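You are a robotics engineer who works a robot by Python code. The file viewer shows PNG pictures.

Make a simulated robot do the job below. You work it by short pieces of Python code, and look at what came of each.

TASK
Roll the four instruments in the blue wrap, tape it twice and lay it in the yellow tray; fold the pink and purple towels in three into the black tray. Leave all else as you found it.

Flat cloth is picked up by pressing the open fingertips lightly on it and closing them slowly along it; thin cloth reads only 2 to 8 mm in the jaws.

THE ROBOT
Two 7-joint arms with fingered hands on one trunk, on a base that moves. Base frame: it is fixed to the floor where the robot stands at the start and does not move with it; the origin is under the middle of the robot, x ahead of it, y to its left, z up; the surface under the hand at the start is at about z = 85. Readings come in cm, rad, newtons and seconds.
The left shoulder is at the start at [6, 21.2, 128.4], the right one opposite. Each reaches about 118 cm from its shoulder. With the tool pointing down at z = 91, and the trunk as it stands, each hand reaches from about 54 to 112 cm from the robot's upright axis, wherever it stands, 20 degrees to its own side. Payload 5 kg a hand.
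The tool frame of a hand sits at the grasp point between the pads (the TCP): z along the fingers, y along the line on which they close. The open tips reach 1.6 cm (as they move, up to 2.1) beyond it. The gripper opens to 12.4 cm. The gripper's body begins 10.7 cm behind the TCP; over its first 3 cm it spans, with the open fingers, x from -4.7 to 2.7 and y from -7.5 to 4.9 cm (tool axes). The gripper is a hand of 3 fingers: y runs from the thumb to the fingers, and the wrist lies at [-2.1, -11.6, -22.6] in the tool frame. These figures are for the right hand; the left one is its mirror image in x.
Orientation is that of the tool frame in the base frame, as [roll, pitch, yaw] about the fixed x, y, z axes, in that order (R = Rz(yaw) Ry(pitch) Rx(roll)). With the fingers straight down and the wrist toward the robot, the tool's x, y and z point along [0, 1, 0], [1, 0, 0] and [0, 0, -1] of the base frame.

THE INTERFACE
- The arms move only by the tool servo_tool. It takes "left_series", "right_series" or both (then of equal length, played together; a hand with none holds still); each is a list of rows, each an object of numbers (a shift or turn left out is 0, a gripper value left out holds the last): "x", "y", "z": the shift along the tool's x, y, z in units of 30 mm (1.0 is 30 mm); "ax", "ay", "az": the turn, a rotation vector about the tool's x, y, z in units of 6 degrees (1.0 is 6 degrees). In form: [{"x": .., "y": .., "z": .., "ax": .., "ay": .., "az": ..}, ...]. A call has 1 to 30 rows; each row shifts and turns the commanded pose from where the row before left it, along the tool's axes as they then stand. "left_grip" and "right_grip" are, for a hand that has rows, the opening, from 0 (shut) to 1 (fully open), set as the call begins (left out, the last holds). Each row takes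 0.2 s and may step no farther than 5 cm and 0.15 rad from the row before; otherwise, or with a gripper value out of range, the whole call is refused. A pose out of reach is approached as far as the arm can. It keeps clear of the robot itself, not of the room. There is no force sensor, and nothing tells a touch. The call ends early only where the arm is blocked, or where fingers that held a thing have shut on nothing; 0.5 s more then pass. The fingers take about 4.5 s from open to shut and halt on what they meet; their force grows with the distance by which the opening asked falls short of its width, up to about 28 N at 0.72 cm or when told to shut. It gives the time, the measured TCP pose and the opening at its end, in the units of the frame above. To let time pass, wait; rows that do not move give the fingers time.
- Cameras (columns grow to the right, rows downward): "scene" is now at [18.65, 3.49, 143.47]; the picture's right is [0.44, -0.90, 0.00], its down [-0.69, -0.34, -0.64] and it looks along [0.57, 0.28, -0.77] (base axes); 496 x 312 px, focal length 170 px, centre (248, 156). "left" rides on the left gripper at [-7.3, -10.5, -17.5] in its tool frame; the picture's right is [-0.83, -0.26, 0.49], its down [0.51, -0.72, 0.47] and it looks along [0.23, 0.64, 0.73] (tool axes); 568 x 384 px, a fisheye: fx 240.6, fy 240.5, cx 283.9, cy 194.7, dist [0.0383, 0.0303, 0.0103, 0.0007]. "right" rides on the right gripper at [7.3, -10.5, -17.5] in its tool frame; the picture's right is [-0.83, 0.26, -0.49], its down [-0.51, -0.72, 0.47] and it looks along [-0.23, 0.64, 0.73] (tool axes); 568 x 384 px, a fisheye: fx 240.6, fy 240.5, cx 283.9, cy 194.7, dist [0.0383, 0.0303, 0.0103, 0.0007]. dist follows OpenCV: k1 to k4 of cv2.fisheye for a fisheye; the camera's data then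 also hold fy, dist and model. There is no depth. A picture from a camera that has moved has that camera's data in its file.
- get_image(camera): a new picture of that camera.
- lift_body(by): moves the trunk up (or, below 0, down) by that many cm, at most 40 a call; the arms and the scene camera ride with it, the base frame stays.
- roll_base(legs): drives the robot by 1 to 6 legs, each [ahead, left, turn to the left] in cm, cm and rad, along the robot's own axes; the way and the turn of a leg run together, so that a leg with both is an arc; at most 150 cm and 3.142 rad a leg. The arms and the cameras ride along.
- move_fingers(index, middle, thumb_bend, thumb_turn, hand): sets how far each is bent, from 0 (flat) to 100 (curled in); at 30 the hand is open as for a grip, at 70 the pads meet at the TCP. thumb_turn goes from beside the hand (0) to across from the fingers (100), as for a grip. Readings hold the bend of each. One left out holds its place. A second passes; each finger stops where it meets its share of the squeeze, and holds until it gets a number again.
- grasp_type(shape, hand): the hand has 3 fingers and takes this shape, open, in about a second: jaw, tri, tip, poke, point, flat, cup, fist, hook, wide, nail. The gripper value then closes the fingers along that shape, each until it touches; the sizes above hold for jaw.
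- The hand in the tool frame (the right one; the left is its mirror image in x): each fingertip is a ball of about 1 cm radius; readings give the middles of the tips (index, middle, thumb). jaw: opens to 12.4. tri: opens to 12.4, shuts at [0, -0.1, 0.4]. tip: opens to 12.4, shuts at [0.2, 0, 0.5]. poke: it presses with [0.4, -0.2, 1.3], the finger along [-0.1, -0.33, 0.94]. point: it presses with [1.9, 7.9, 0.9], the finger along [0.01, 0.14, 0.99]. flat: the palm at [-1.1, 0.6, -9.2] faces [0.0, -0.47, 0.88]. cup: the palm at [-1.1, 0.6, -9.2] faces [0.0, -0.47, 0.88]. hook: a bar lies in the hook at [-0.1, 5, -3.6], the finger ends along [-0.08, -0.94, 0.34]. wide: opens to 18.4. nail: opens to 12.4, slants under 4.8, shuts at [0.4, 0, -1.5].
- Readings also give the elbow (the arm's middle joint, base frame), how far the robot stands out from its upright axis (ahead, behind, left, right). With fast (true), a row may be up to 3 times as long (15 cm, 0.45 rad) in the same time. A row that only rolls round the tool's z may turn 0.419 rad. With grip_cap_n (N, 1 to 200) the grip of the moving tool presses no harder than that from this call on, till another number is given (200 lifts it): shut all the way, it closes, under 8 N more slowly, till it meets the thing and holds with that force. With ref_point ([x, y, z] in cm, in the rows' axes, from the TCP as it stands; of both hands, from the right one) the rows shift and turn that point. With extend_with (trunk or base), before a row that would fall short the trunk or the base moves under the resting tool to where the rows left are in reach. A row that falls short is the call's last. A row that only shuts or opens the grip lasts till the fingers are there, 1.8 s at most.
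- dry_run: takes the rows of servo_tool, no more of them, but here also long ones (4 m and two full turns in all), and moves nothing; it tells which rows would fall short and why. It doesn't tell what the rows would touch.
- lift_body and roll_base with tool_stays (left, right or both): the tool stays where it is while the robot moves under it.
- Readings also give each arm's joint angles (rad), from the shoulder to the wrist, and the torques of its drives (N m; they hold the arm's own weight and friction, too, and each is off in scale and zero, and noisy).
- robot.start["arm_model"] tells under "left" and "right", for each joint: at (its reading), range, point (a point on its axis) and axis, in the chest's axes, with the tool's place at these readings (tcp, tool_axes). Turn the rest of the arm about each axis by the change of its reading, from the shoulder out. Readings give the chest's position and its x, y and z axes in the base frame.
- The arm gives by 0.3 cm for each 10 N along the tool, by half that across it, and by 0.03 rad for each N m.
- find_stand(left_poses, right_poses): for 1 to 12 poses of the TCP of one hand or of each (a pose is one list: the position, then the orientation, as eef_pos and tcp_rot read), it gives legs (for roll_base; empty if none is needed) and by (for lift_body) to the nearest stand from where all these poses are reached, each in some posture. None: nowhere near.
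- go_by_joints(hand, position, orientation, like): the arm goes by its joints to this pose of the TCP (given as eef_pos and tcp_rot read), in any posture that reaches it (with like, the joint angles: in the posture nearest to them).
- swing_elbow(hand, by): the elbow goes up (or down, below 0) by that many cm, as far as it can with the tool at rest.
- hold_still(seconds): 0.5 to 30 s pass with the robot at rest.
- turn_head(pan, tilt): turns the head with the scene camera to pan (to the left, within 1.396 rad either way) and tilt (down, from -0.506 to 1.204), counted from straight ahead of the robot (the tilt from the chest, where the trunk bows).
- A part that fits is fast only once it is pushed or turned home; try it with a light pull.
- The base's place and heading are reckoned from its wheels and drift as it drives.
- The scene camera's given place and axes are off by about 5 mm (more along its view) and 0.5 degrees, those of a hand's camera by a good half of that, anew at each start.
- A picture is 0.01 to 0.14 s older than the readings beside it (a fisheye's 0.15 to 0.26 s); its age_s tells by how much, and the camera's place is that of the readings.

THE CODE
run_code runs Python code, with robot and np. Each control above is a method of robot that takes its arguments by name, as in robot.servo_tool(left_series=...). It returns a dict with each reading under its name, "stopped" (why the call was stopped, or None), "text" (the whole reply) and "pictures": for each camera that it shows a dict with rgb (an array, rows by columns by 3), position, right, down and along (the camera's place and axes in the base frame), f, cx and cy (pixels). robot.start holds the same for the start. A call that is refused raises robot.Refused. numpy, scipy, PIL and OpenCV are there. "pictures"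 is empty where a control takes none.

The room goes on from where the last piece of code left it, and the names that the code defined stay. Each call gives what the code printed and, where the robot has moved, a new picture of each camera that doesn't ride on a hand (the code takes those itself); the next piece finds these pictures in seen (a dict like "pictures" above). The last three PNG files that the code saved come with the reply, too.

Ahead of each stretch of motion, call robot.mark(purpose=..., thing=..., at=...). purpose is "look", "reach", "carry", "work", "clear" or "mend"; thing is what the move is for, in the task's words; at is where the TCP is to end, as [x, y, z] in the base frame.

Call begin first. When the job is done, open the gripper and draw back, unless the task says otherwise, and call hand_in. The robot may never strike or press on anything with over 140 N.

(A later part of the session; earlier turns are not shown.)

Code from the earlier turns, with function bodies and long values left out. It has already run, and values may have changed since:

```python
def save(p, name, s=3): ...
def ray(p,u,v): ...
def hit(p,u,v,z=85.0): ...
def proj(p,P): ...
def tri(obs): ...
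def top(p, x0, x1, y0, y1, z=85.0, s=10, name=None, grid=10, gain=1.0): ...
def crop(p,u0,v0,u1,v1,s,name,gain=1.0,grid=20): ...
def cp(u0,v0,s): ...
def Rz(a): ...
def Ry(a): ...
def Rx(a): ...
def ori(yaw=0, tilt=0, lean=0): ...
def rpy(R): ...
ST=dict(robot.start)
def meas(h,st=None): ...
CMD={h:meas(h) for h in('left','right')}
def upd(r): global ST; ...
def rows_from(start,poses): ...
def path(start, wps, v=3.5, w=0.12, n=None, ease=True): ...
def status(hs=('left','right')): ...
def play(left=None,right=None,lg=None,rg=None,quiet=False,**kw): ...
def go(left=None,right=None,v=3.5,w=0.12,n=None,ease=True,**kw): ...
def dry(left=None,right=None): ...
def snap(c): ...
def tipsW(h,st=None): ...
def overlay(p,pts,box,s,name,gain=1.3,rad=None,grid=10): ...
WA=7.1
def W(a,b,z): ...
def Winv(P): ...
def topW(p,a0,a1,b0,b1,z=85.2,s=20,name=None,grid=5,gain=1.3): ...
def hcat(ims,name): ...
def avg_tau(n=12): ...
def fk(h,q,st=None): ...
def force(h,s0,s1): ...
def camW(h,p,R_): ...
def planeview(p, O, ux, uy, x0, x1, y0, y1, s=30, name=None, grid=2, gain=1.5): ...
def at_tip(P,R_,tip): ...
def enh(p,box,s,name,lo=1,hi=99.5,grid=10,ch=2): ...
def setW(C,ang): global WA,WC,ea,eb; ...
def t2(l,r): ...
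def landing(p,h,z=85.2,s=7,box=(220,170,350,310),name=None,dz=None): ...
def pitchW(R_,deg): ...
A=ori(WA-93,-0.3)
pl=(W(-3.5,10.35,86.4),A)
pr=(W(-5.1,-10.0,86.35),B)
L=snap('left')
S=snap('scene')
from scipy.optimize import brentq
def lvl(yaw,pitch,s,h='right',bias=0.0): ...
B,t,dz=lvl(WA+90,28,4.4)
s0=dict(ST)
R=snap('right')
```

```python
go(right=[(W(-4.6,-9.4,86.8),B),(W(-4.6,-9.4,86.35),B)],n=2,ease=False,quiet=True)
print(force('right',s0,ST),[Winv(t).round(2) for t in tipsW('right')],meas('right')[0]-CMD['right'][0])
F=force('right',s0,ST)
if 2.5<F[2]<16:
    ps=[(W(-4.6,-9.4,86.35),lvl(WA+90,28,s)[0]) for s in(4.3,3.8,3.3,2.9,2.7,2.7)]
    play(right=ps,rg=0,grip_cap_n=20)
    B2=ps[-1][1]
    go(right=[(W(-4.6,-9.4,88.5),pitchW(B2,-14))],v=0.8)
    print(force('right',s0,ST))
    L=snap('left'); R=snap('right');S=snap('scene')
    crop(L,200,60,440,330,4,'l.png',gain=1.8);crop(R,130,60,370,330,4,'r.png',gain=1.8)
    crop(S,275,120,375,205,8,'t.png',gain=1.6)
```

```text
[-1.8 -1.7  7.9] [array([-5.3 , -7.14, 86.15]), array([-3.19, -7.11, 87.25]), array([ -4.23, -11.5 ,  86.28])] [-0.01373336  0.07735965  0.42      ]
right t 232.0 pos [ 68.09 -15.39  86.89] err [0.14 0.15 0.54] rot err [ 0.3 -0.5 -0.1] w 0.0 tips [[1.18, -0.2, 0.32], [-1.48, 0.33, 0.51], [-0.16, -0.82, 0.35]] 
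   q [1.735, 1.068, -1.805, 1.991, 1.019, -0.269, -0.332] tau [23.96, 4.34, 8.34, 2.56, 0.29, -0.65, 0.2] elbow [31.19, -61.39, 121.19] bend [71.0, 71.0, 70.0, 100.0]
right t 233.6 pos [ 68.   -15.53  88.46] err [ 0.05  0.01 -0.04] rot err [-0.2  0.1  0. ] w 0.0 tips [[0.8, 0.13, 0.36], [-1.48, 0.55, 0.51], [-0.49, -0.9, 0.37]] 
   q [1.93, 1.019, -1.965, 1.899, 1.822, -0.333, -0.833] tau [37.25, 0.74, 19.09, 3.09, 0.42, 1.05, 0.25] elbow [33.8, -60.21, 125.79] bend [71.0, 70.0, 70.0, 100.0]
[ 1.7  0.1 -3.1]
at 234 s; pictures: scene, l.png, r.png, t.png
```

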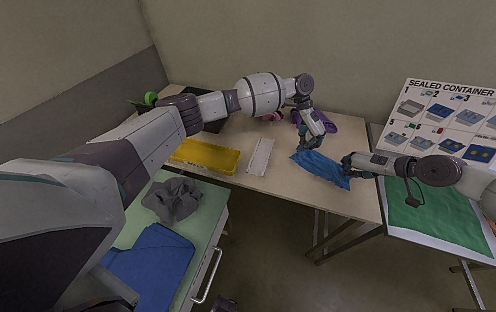

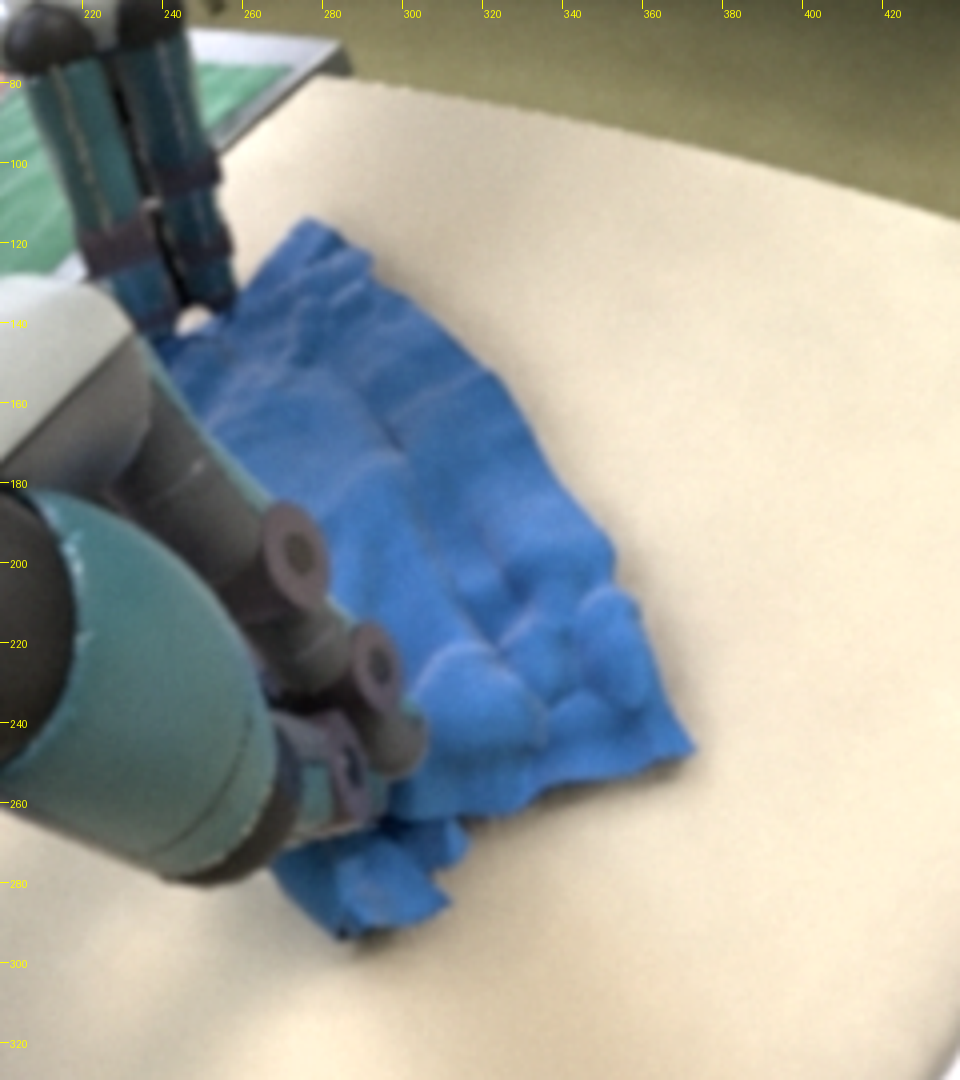

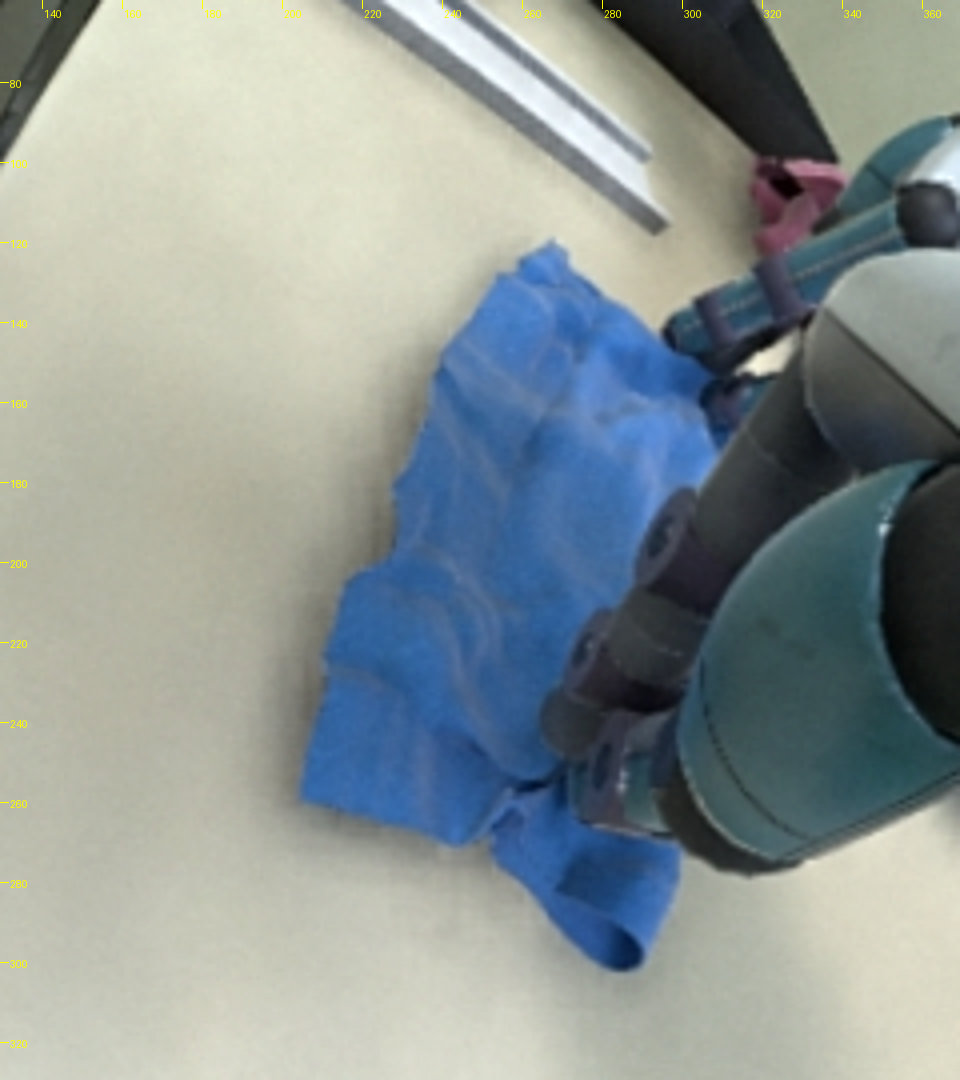

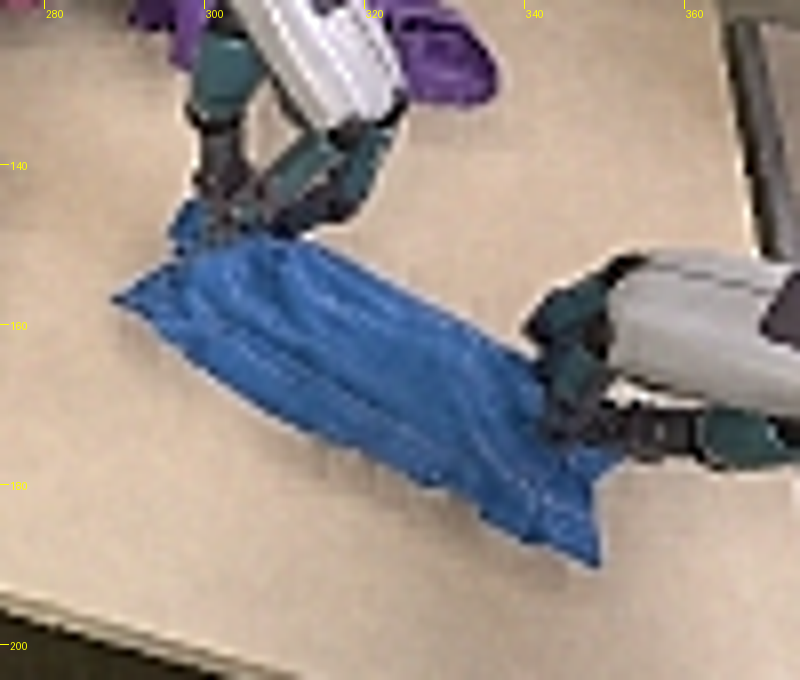

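```python
robot.mark(purpose='work',thing='blue roll',at=list(W(-3.5,0,90.6)))
B0=ori(WA+90,6)
go(left=[(W(-3.0,10.3,90.7),pitchW(A,-17))],right=[(W(-4.0,-9.5,90.6),pitchW(B0,-8))],v=0.7,w=0.1)
print(force('right',s0,ST))
L=snap('left'); R=snap('right');S=snap('scene')
crop(L,200,60,440,330,4,'l.png',gain=1.8);crop(R,130,60,370,330,4,'r.png',gain=1.8)
crop(S,275,120,375,205,8,'t.png',gain=1.6)
```

```text
left t 236.2 pos [74.84  3.05 90.53] err [ 0.14  0.01 -0.17] rot err [0.3 0.  0.2] w 0.0 tips [[-1.25, -0.21, 0.24], [1.64, 0.46, 0.44], [0.21, -0.62, 0.35]] 
   q [1.628, 0.372, -1.286, 1.058, 1.925, -1.578, -1.148] tau [46.53, 1.83, 16.42, 5.02, 1.3, -0.3, 0.25] elbow [49.5, 35.31, 113.81] bend [72.0, 71.0, 70.0, 100.0]
right t 236.2 pos [ 68.53 -15.78  90.63] err [0.02 0.01 0.03] rot err [ 0.1  0.2 -0. ] w 0.0 tips [[0.91, 0.64, 0.47], [-1.52, 0.6, 0.51], [-0.27, -0.65, 0.35]] 
   q [1.915, 0.923, -1.852, 1.682, 2.196, -0.742, -0.876] tau [41.42, 0.9, 19.0, 0.33, 0.98, 0.45, 0.41] elbow [37.51, -57.29, 125.52] bend [71.0, 71.0, 70.0, 100.0]
[ 2.9  3.2 -9.4]
at 237 s; pictures: scene, l.png, r.png, t.png
```

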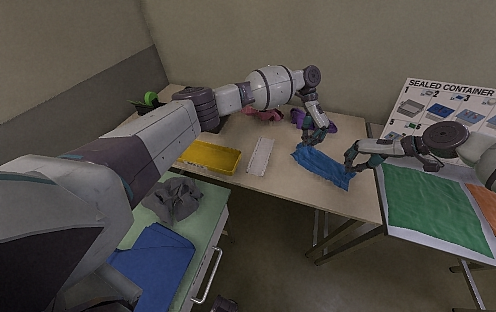

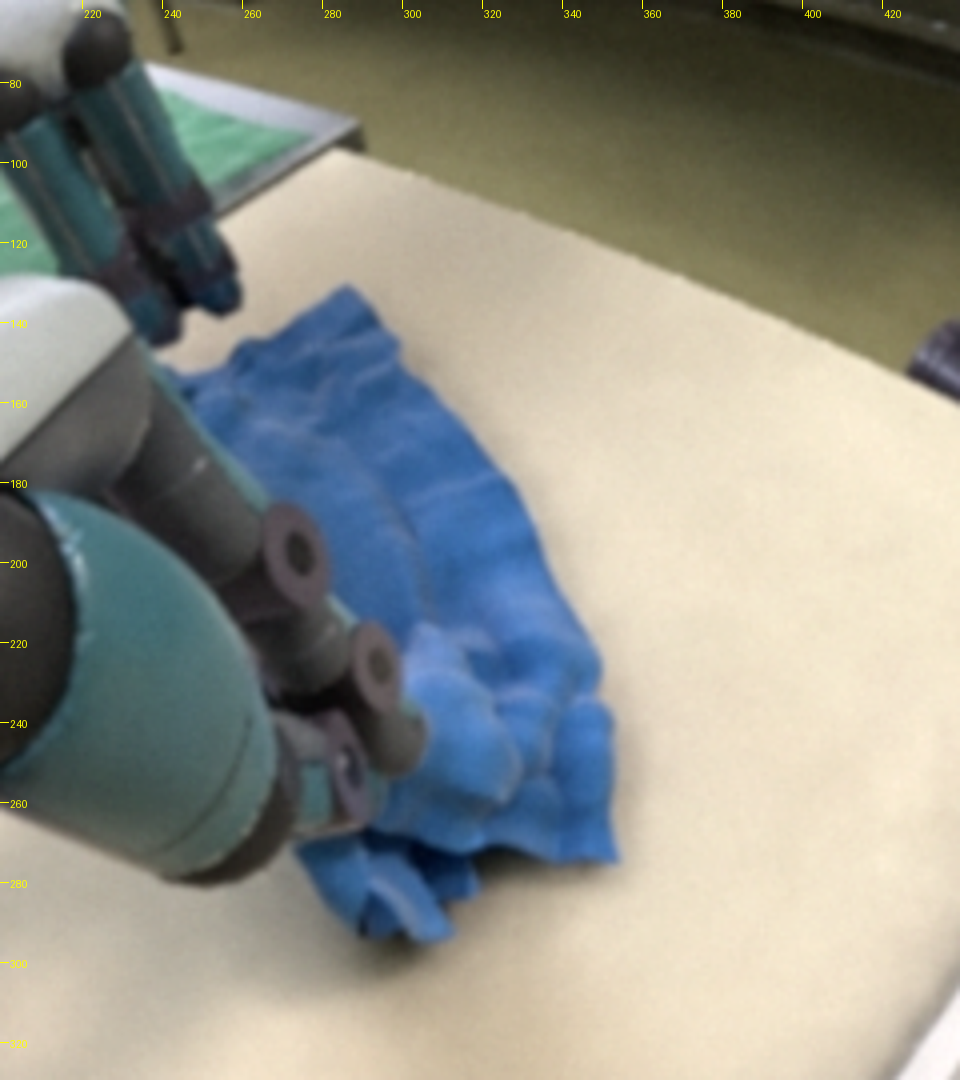

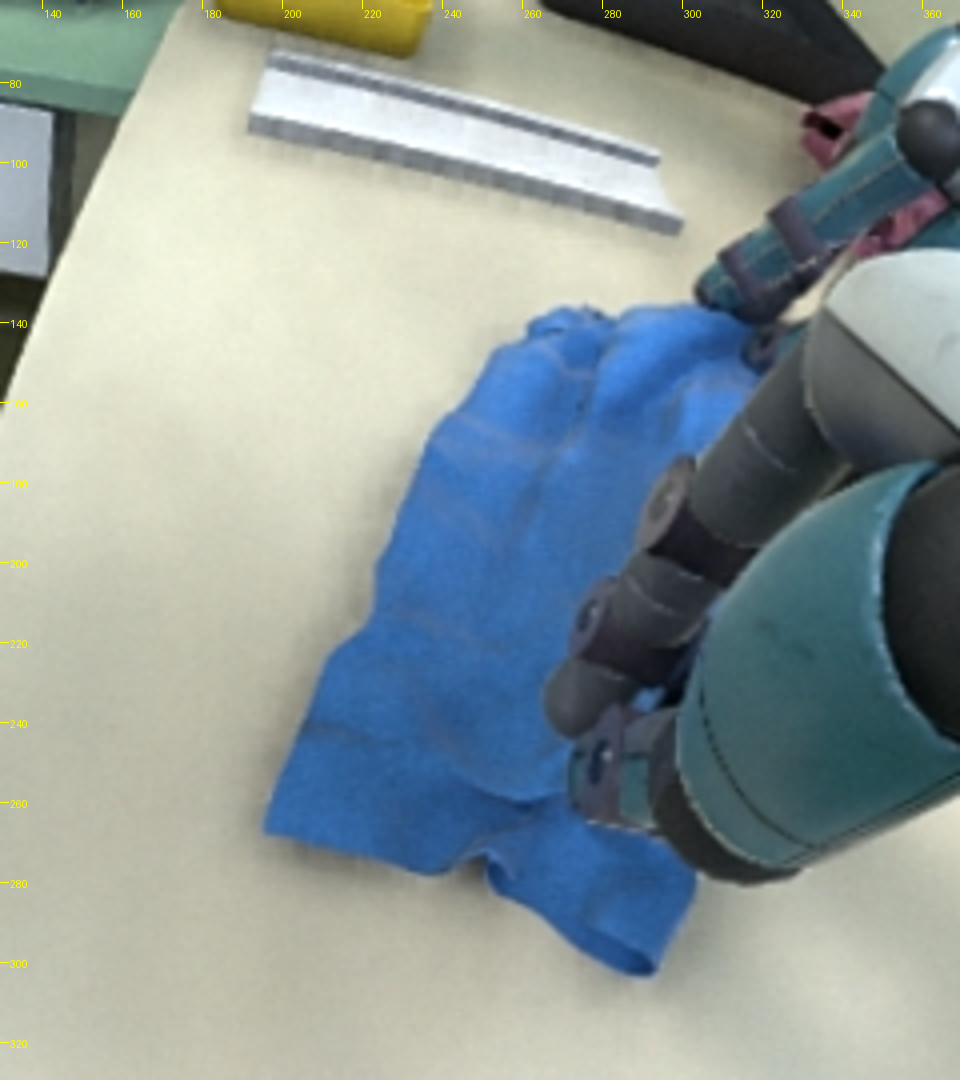

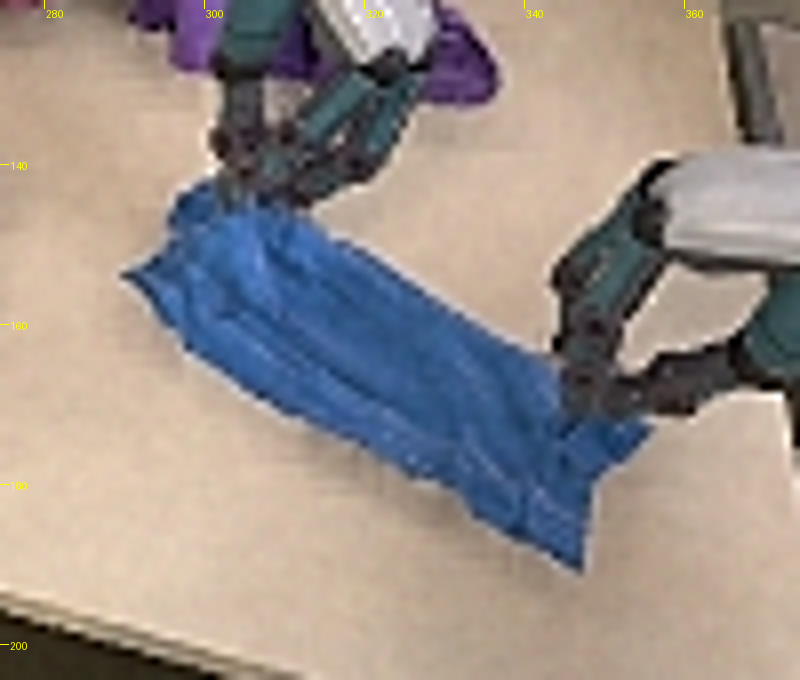

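```python
enh(R,(185,200,315,312),9,'r.png',grid=10)
enh(L,(230,120,360,240),9,'l.png',grid=10)
hcat([topW(L,-16,4,-16,17,85.5,18,gain=2.0),topW(R,-16,4,-16,17,85.5,18,gain=2.0)],'t.png')
for uv in[(292,302),(265,286),(254,280),(251,272),(238,277),(196,267),(260,260),(243,252),(303,280)]:print('R',uv,Winv(hit(R,*uv,85.3)).round(1),Winv(hit(R,*uv,86.5)).round(1))
```

```text
R (292, 302) [ -0.4 -12.3  85.3] [ -0.8 -12.8  86.5]
R (265, 286) [ -3.6 -11.7  85.3] [ -3.9 -12.2  86.5]
R (254, 280) [ -4.9 -11.5  85.3] [ -5.1 -12.   86.5]
R (251, 272) [ -5.4 -10.8  85.3] [ -5.6 -11.4  86.5]
R (238, 277) [ -6.5 -11.9  85.3] [ -6.6 -12.4  86.5]
R (196, 267) [-10.7 -12.7  85.3] [-10.6 -13.2  86.5]
R (260, 260) [-4.9 -9.  85.3] [-5.1 -9.7 86.5]
R (243, 252) [-6.9 -9.  85.3] [-7.  -9.6 86.5]
R (303, 280) [ 0.4 -9.4 85.3] [ -0.1 -10.   86.5]
at 237 s; pictures: r.png, l.png, t.png
```

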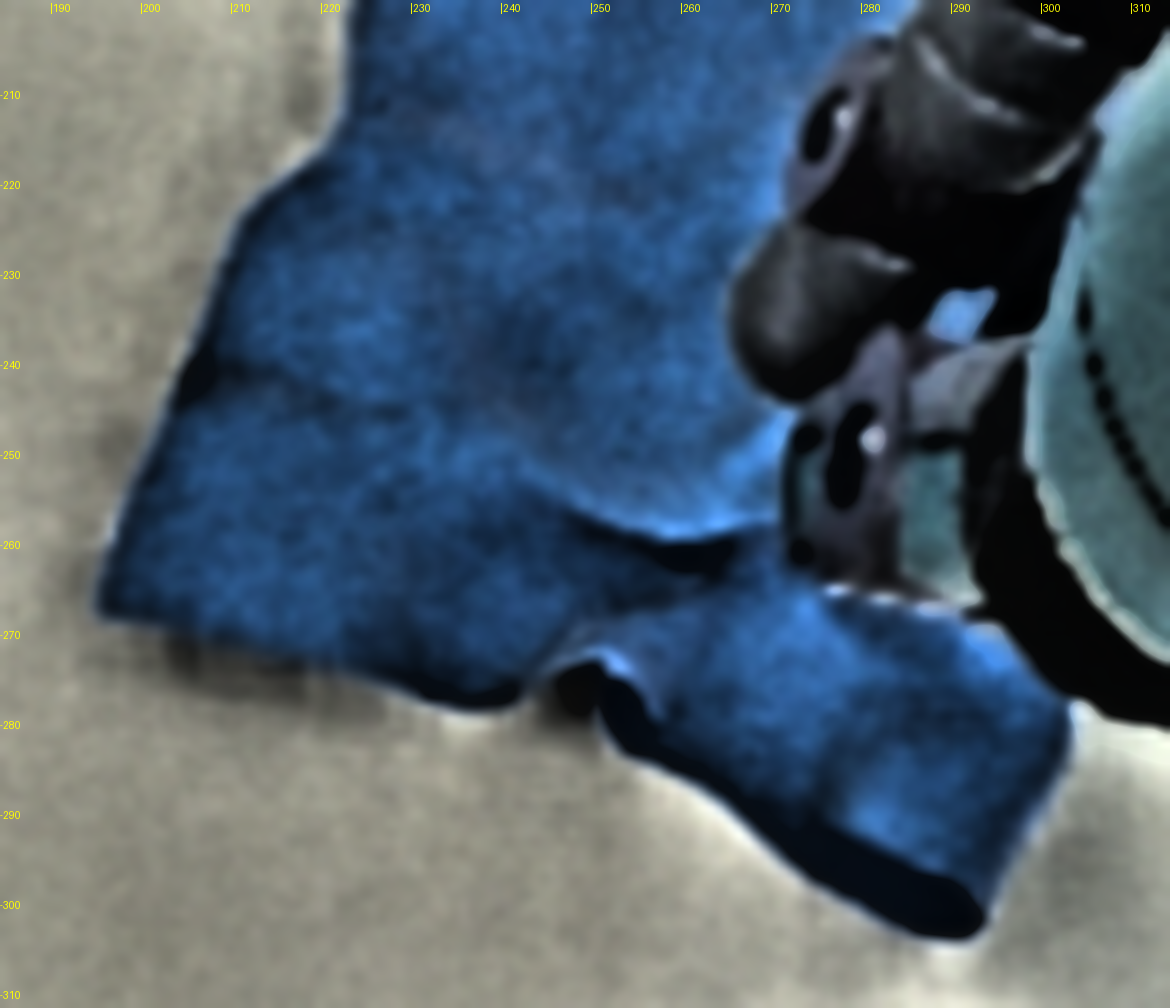

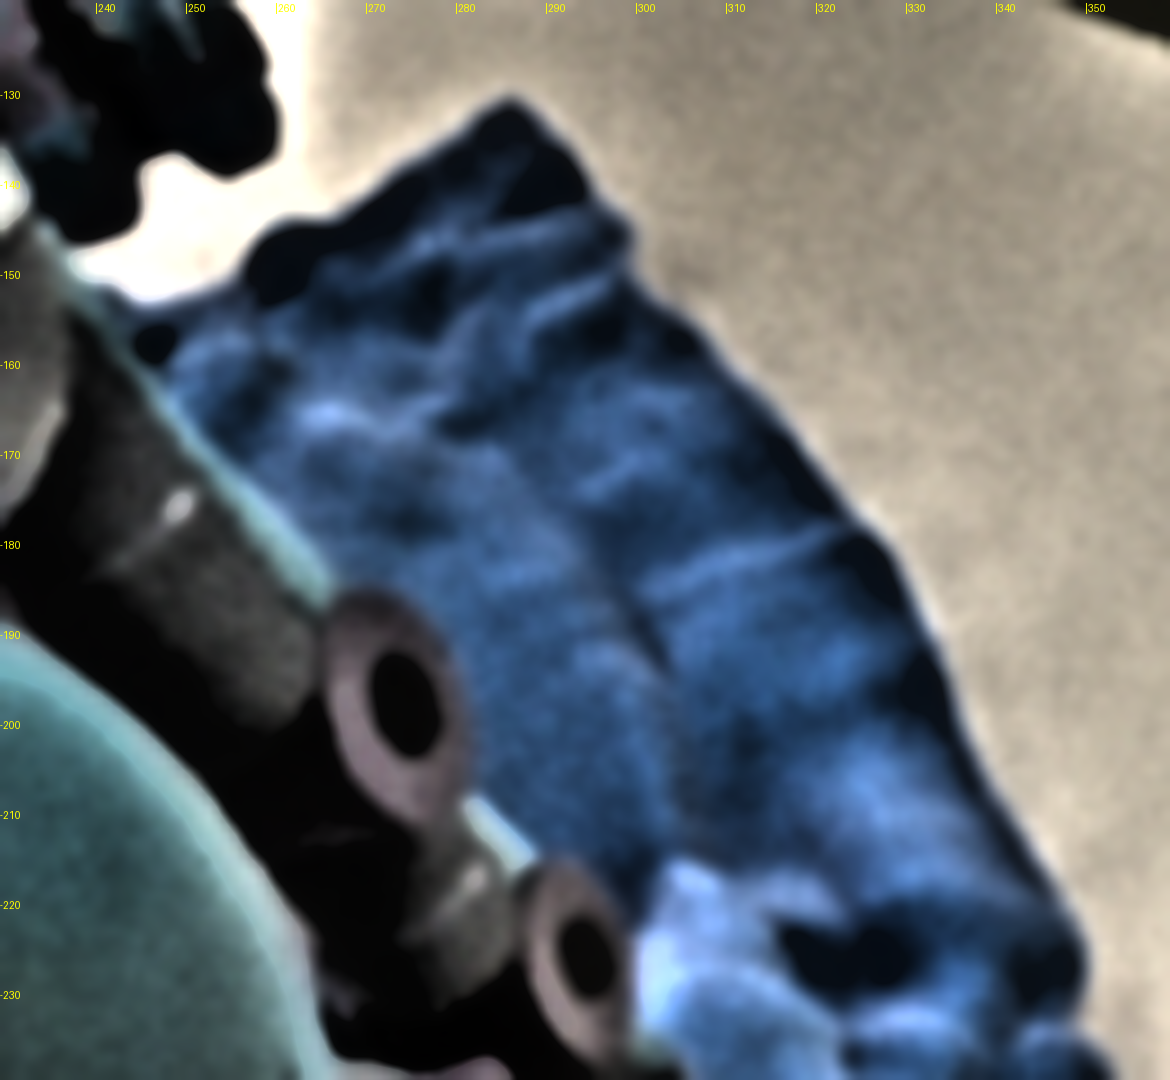

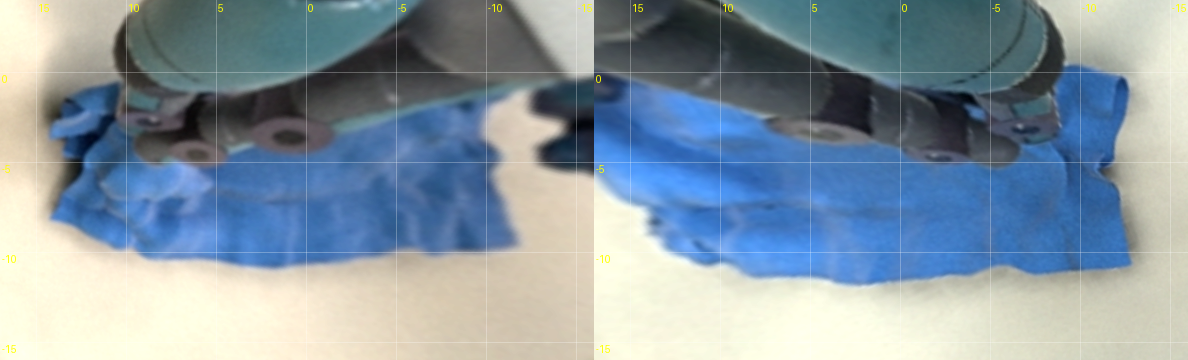

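```python
robot.mark(purpose='mend',thing='right end of the blue roll',at=list(W(-4,-10.3,86.4)))
Bs=ori(WA,0.4)
go(right=[(W(-4.0,-10.3,88.2),Bs)],rg=0.32,w=0.14,quiet=True)
s0=dict(ST)
R=snap('right');L=snap('left')
print([Winv(t).round(2) for t in tipsW('right')])
landing(R,'right',box=(180,130,360,320),s=6,name='r.png')
hcat([topW(L,-16,4,-16,17,85.5,18,gain=2.0),topW(R,-16,4,-16,17,85.5,18,gain=2.0)],'t.png')
save(R,'l.png',2)
```

```text
[array([-0.99, -9.37, 87.77]), array([ -1.14, -11.9 ,  87.68]), array([ -7.14, -10.16,  87.8 ])]
at 242 s; pictures: scene, r.png, t.png, l.png
```

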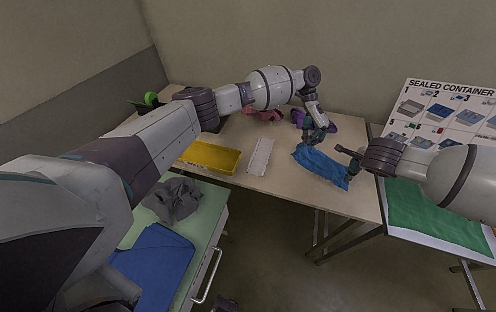

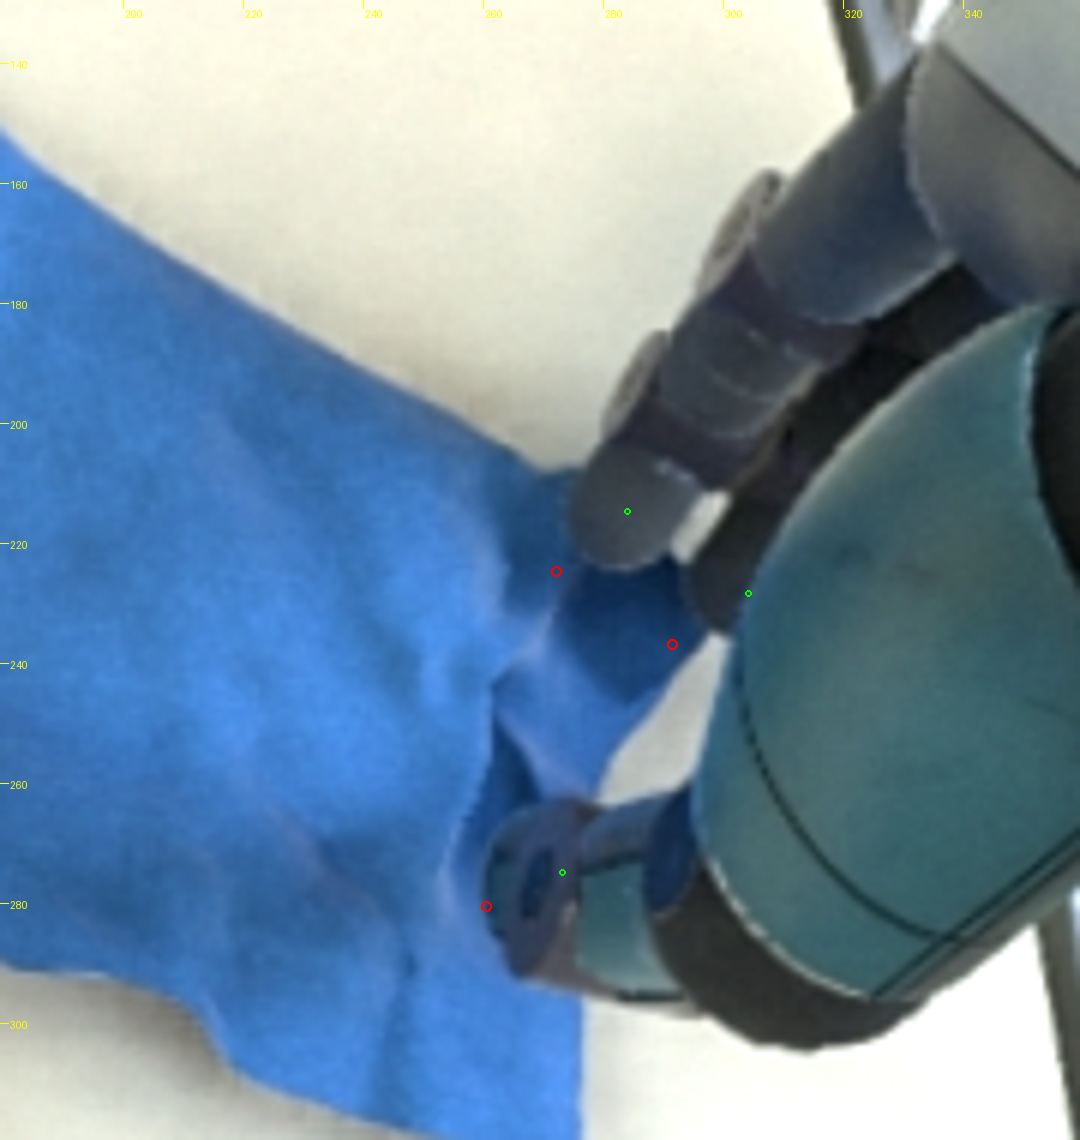

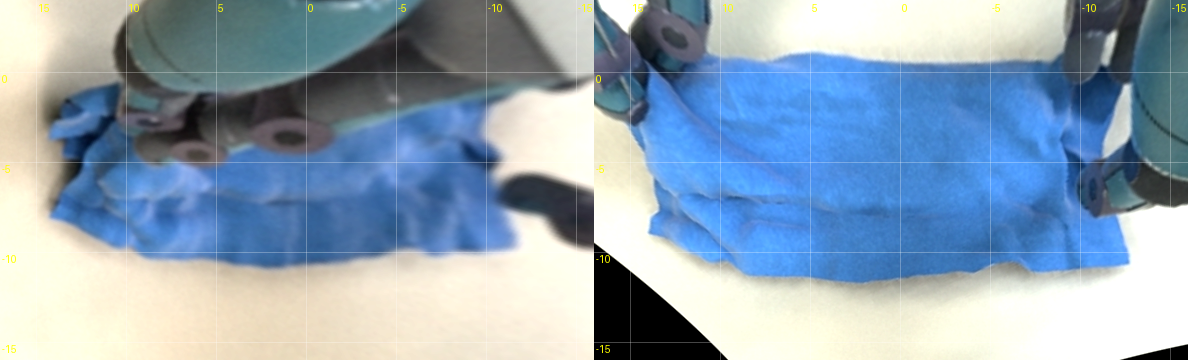

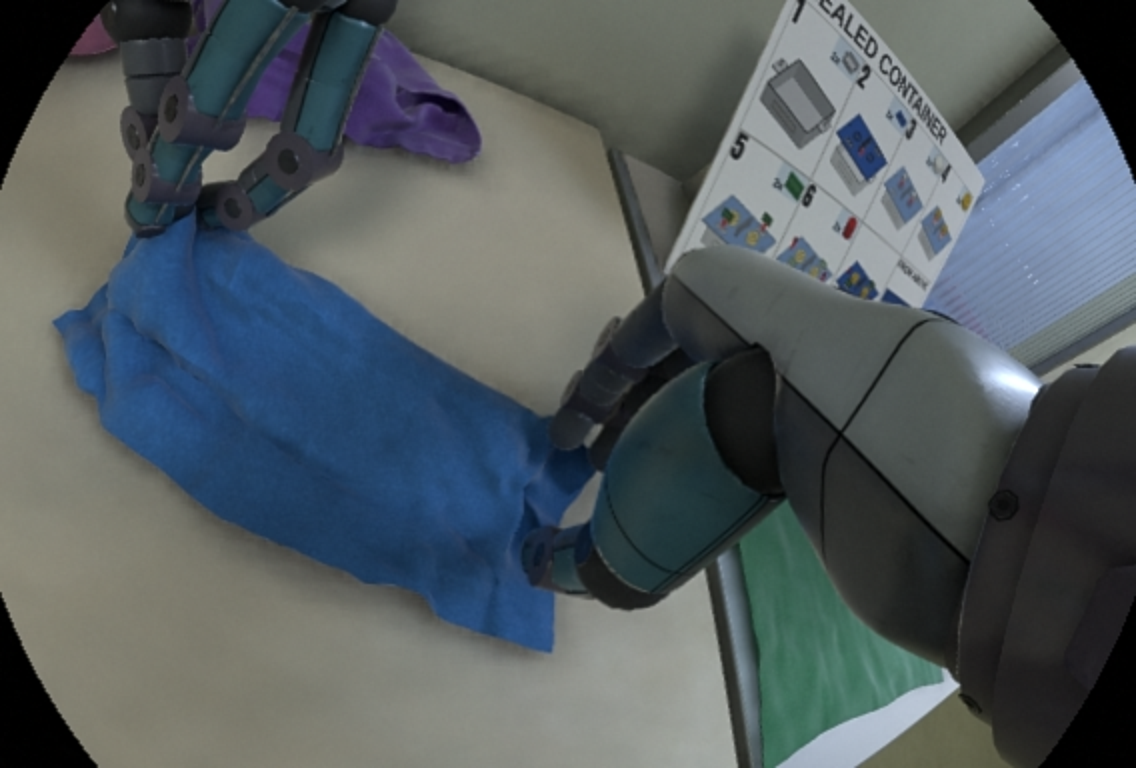

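```python
go(right=[(W(-4.0,-10.25,86.75),Bs)],n=2,quiet=True)
F=force('right',s0,ST);print(F,meas('right')[0]-CMD['right'][0])
if F[2]<6:
    go(right=[(W(-4.0,-10.25,86.35),Bs)],n=1,quiet=True)
    F=force('right',s0,ST);print(F,meas('right')[0]-CMD['right'][0],[Winv(t).round(2) for t in tipsW('right')])
    if F[2]<15:
        play(right=[CMD['right']]*2,rg=0,grip_cap_n=22)
        robot.mark(purpose='work',thing='blue roll',at=list(W(-3.5,0,90)))
        go(right=[(W(-3.6,-10.0,89.3),ori(WA,-8))],v=0.8)
        R=snap('right');L=snap('left')
        save(R,'r.png',2);crop(L,200,60,440,330,4,'l.png',gain=1.8)
```

```text
[-0.6 -0.6 -0.5] [ 0.02182428 -0.03444272  0.04      ]
[ 0.  -0.4  4.3] [0.04182428 0.01555728 0.15      ] [array([-1.08, -9.43, 86.07]), array([ -1.09, -11.9 ,  85.97]), array([ -7.09, -10.17,  86.07])]
right t 248.8 pos [ 68.35 -16.47  86.47] err [0.04 0.05 0.12] rot err [ 0.3 -0.1  0. ] w 0.0 tips [[1.11, 0.19, 0.49], [-1.53, -0.15, 0.31], [-0.27, -0.49, 0.22]] 
   q [1.88, 0.829, -1.904, 2.04, 0.637, -1.286, 1.745] tau [37.54, 0.63, 15.42, 2.91, -1.06, 0.09, 0.16] elbow [40.59, -54.09, 123.9] bend [71.0, 72.0, 71.0, 100.0]
right t 250.5 pos [ 68.8  -16.45  89.32] err [ 0.04 -0.07  0.02] rot err [-0.  -0.2 -0.1] w 0.0 tips [[1.24, 0.04, 0.38], [-1.59, 0.02, 0.41], [-0.12, -0.53, 0.21]] 
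   q [1.939, 0.827, -1.869, 1.984, 0.883, -1.265, 1.611] tau [39.91, -0.56, 18.77, 2.0, -1.22, 0.16, 0.3] elbow [40.91, -54.02, 126.2] bend [71.0, 72.0, 71.0, 100.0]
at 251 s; pictures: scene, r.png, l.png
```

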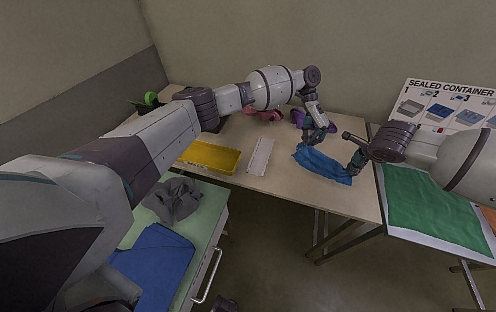

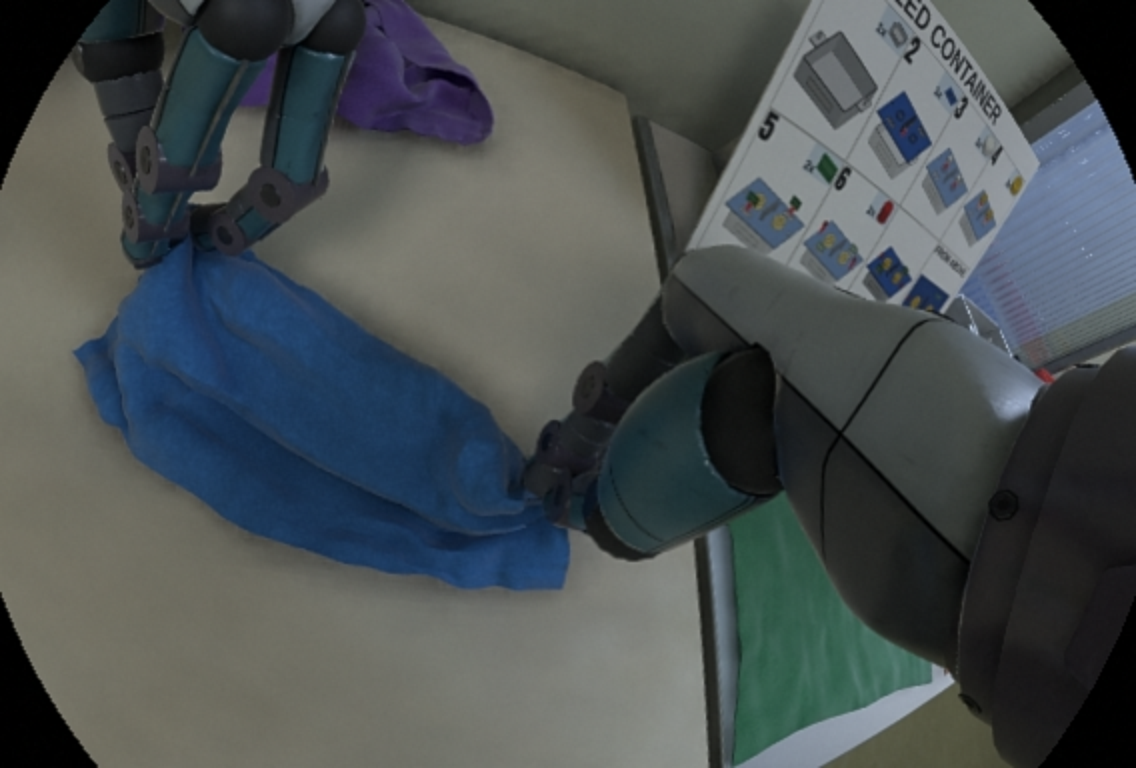

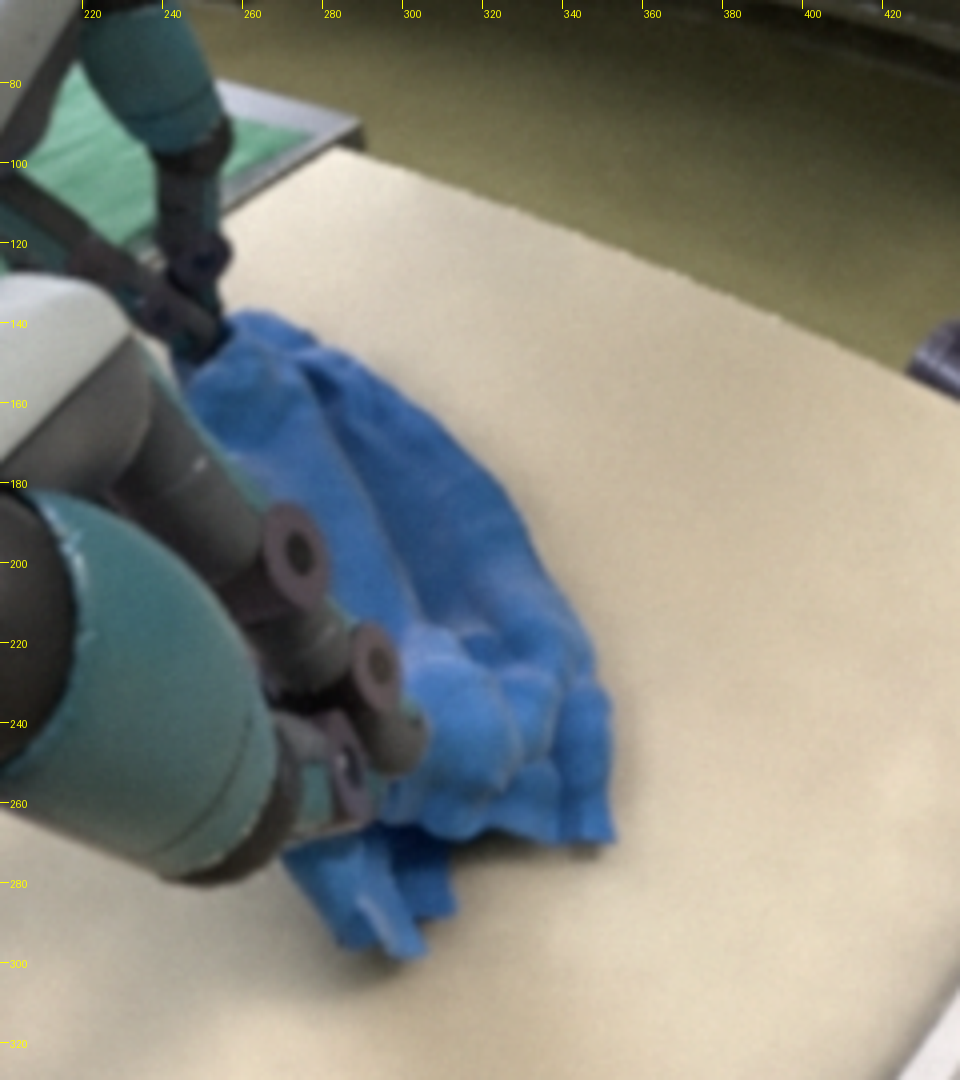

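```python
S=snap('scene')
def sect(p,uvs,b=0.0,off=np.zeros(3)):
    # where a pixel polyline crosses b, for several heights
    out=[]
    for z in(85.2,86,87,88,89,90):
        P=np.array([Winv(hit(p,u,v,z)-off) for u,v in uvs]);o=np.argsort(P[:,1]);out.append((z,round(float(np.interp(b,P[o,1],P[o,0])),1)))
    return out
print(Winv(L['position']),Winv(R['position']),Winv(S['position']))
print('crest R',sect(R,[(90,187),(120,212),(150,230),(180,245),(210,259)]))
print('crest L',sect(L,[(278,160),(285,175),(292,192),(300,210)]))
print('far R',sect(R,[(130,131),(160,153),(190,172),(220,188),(245,205)]))
print('edge R',sect(R,[(65,226),(100,251),(130,268),(170,281),(215,288)]))
print('edge L',sect(L,[(300,156),(322,176),(335,200),(346,222)]))
crop(S,275,125,375,200,10,'t.png',gain=1.7,grid=10)
enh(R,(30,110,300,305),4,'r.png',grid=20)
```

```text
[ -4.17941707  20.9956401  109.29      ] [-11.66142687  -2.73990981 108.13      ] [-57.14551374  -4.05867498 143.39      ]
crest R [(85.2, -7.4), (86, -7.6), (87, -7.8), (88, -8.0), (89, -8.2), (90, -8.4)]
crest L [(85.2, -6.1), (86, -6.1), (87, -6.1), (88, -6.0), (89, -5.9), (90, -5.8)]
far R [(85.2, -0.2), (86, -0.6), (87, -1.1), (88, -1.6), (89, -2.1), (90, -2.6)]
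edge R [(85.2, -11.2), (86, -11.2), (87, -11.3), (88, -11.3), (89, -11.4), (90, -11.4)]
edge L [(85.2, -10.6), (86, -10.3), (87, -9.8), (88, -9.3), (89, -8.9), (90, -8.4)]
at 251 s; pictures: t.png, r.png
```

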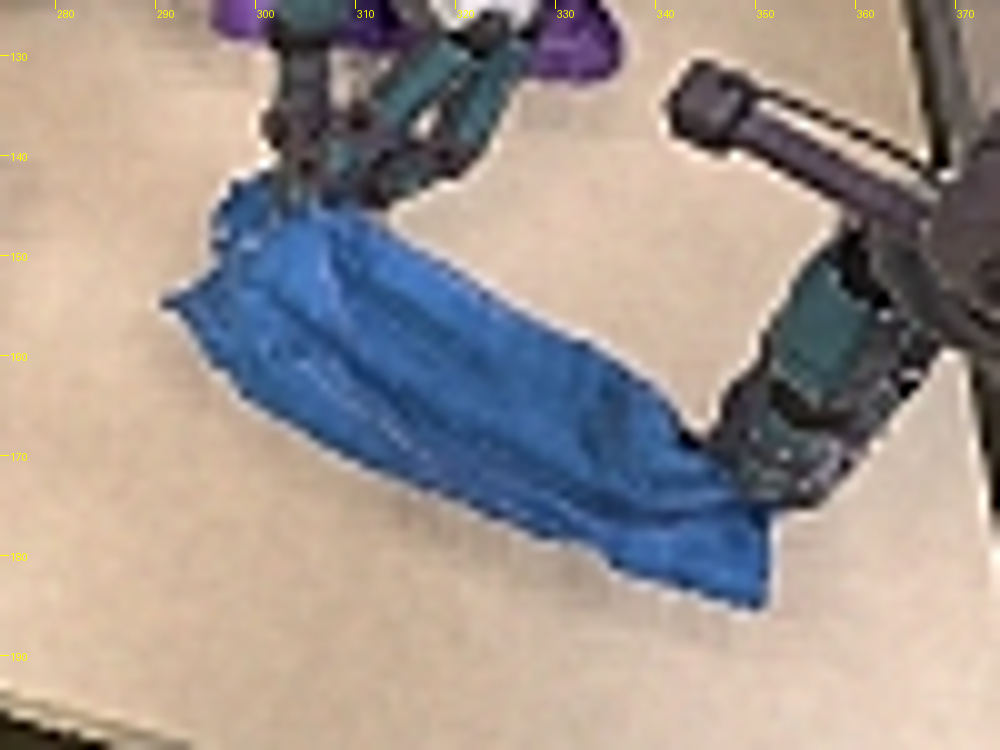

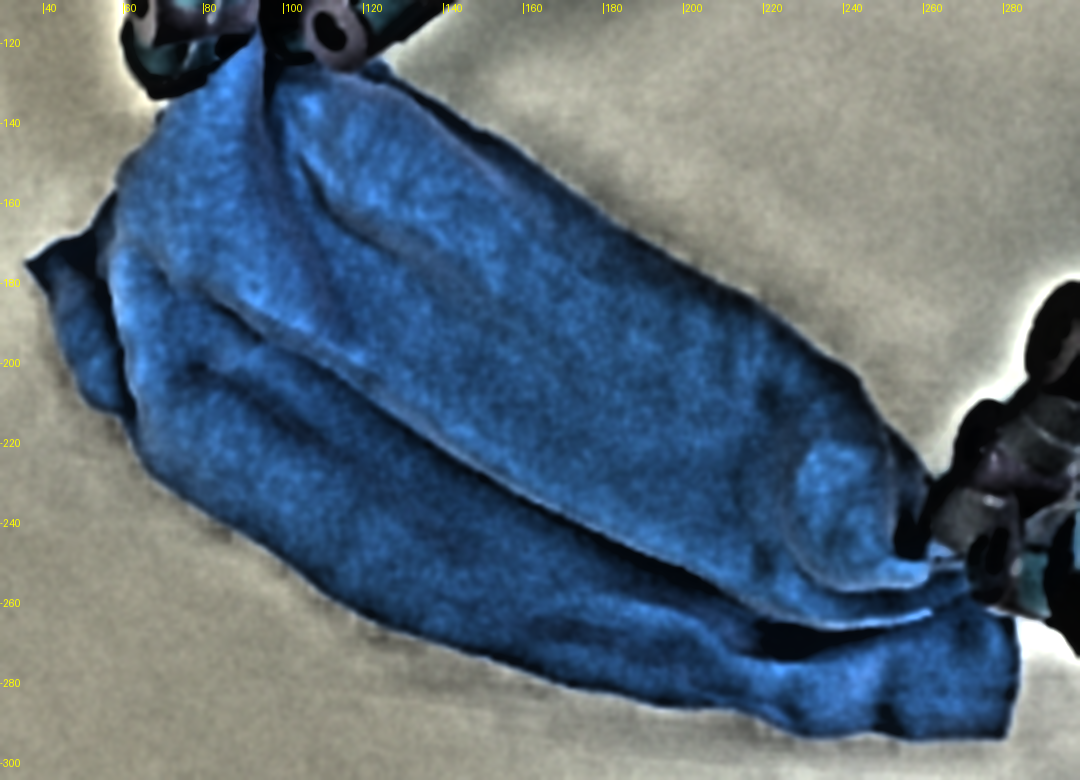

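```python
sA=dict(ST)
go(left=[(W(-2.8,10.7,92.6),pitchW(A,-27))],right=[(W(-3.6,-10.5,92.4),ori(WA,-35))],v=0.7,w=0.1)
R=snap('right');L=snap('left');S=snap('scene')
save(R,'r.png',2);crop(L,200,60,440,330,4,'l.png',gain=1.8)
crop(S,275,115,375,200,10,'t.png',gain=1.7,grid=10)
print(Winv(L['position']),Winv(R['position']))
```

```text
left t 252.5 pos [75.14  3.34 92.42] err [ 0.15 -0.04 -0.18] rot err [0.3 0.2 0.1] w 0.0 tips [[-1.25, -0.21, 0.24], [1.65, 0.53, 0.48], [0.21, -0.62, 0.35]] 
   q [1.662, 0.274, -1.292, 0.852, 1.984, -1.747, -1.131] tau [47.69, 0.19, 11.84, 3.13, 1.32, -0.61, 0.25] elbow [50.99, 30.8, 115.0] bend [72.0, 71.0, 70.0, 100.0]
right t 252.5 pos [ 68.68 -16.84  92.42] err [0.05 0.02 0.02] rot err [-0.  -0.1  0. ] w 0.0 tips [[1.09, 0.4, 0.51], [-1.61, 0.17, 0.33], [-0.29, -0.5, 0.14]] 
   q [1.955, 0.775, -1.777, 1.696, 1.496, -1.342, 1.201] tau [45.39, 0.37, 20.11, -0.32, -0.31, 0.16, 0.08] elbow [42.6, -52.19, 127.1] bend [71.0, 72.0, 71.0, 100.0]
[ -0.64869036  21.39132793 111.1       ] [ -2.25285121  -3.21404482 112.76      ]
at 253 s; pictures: scene, r.png, l.png, t.png
```

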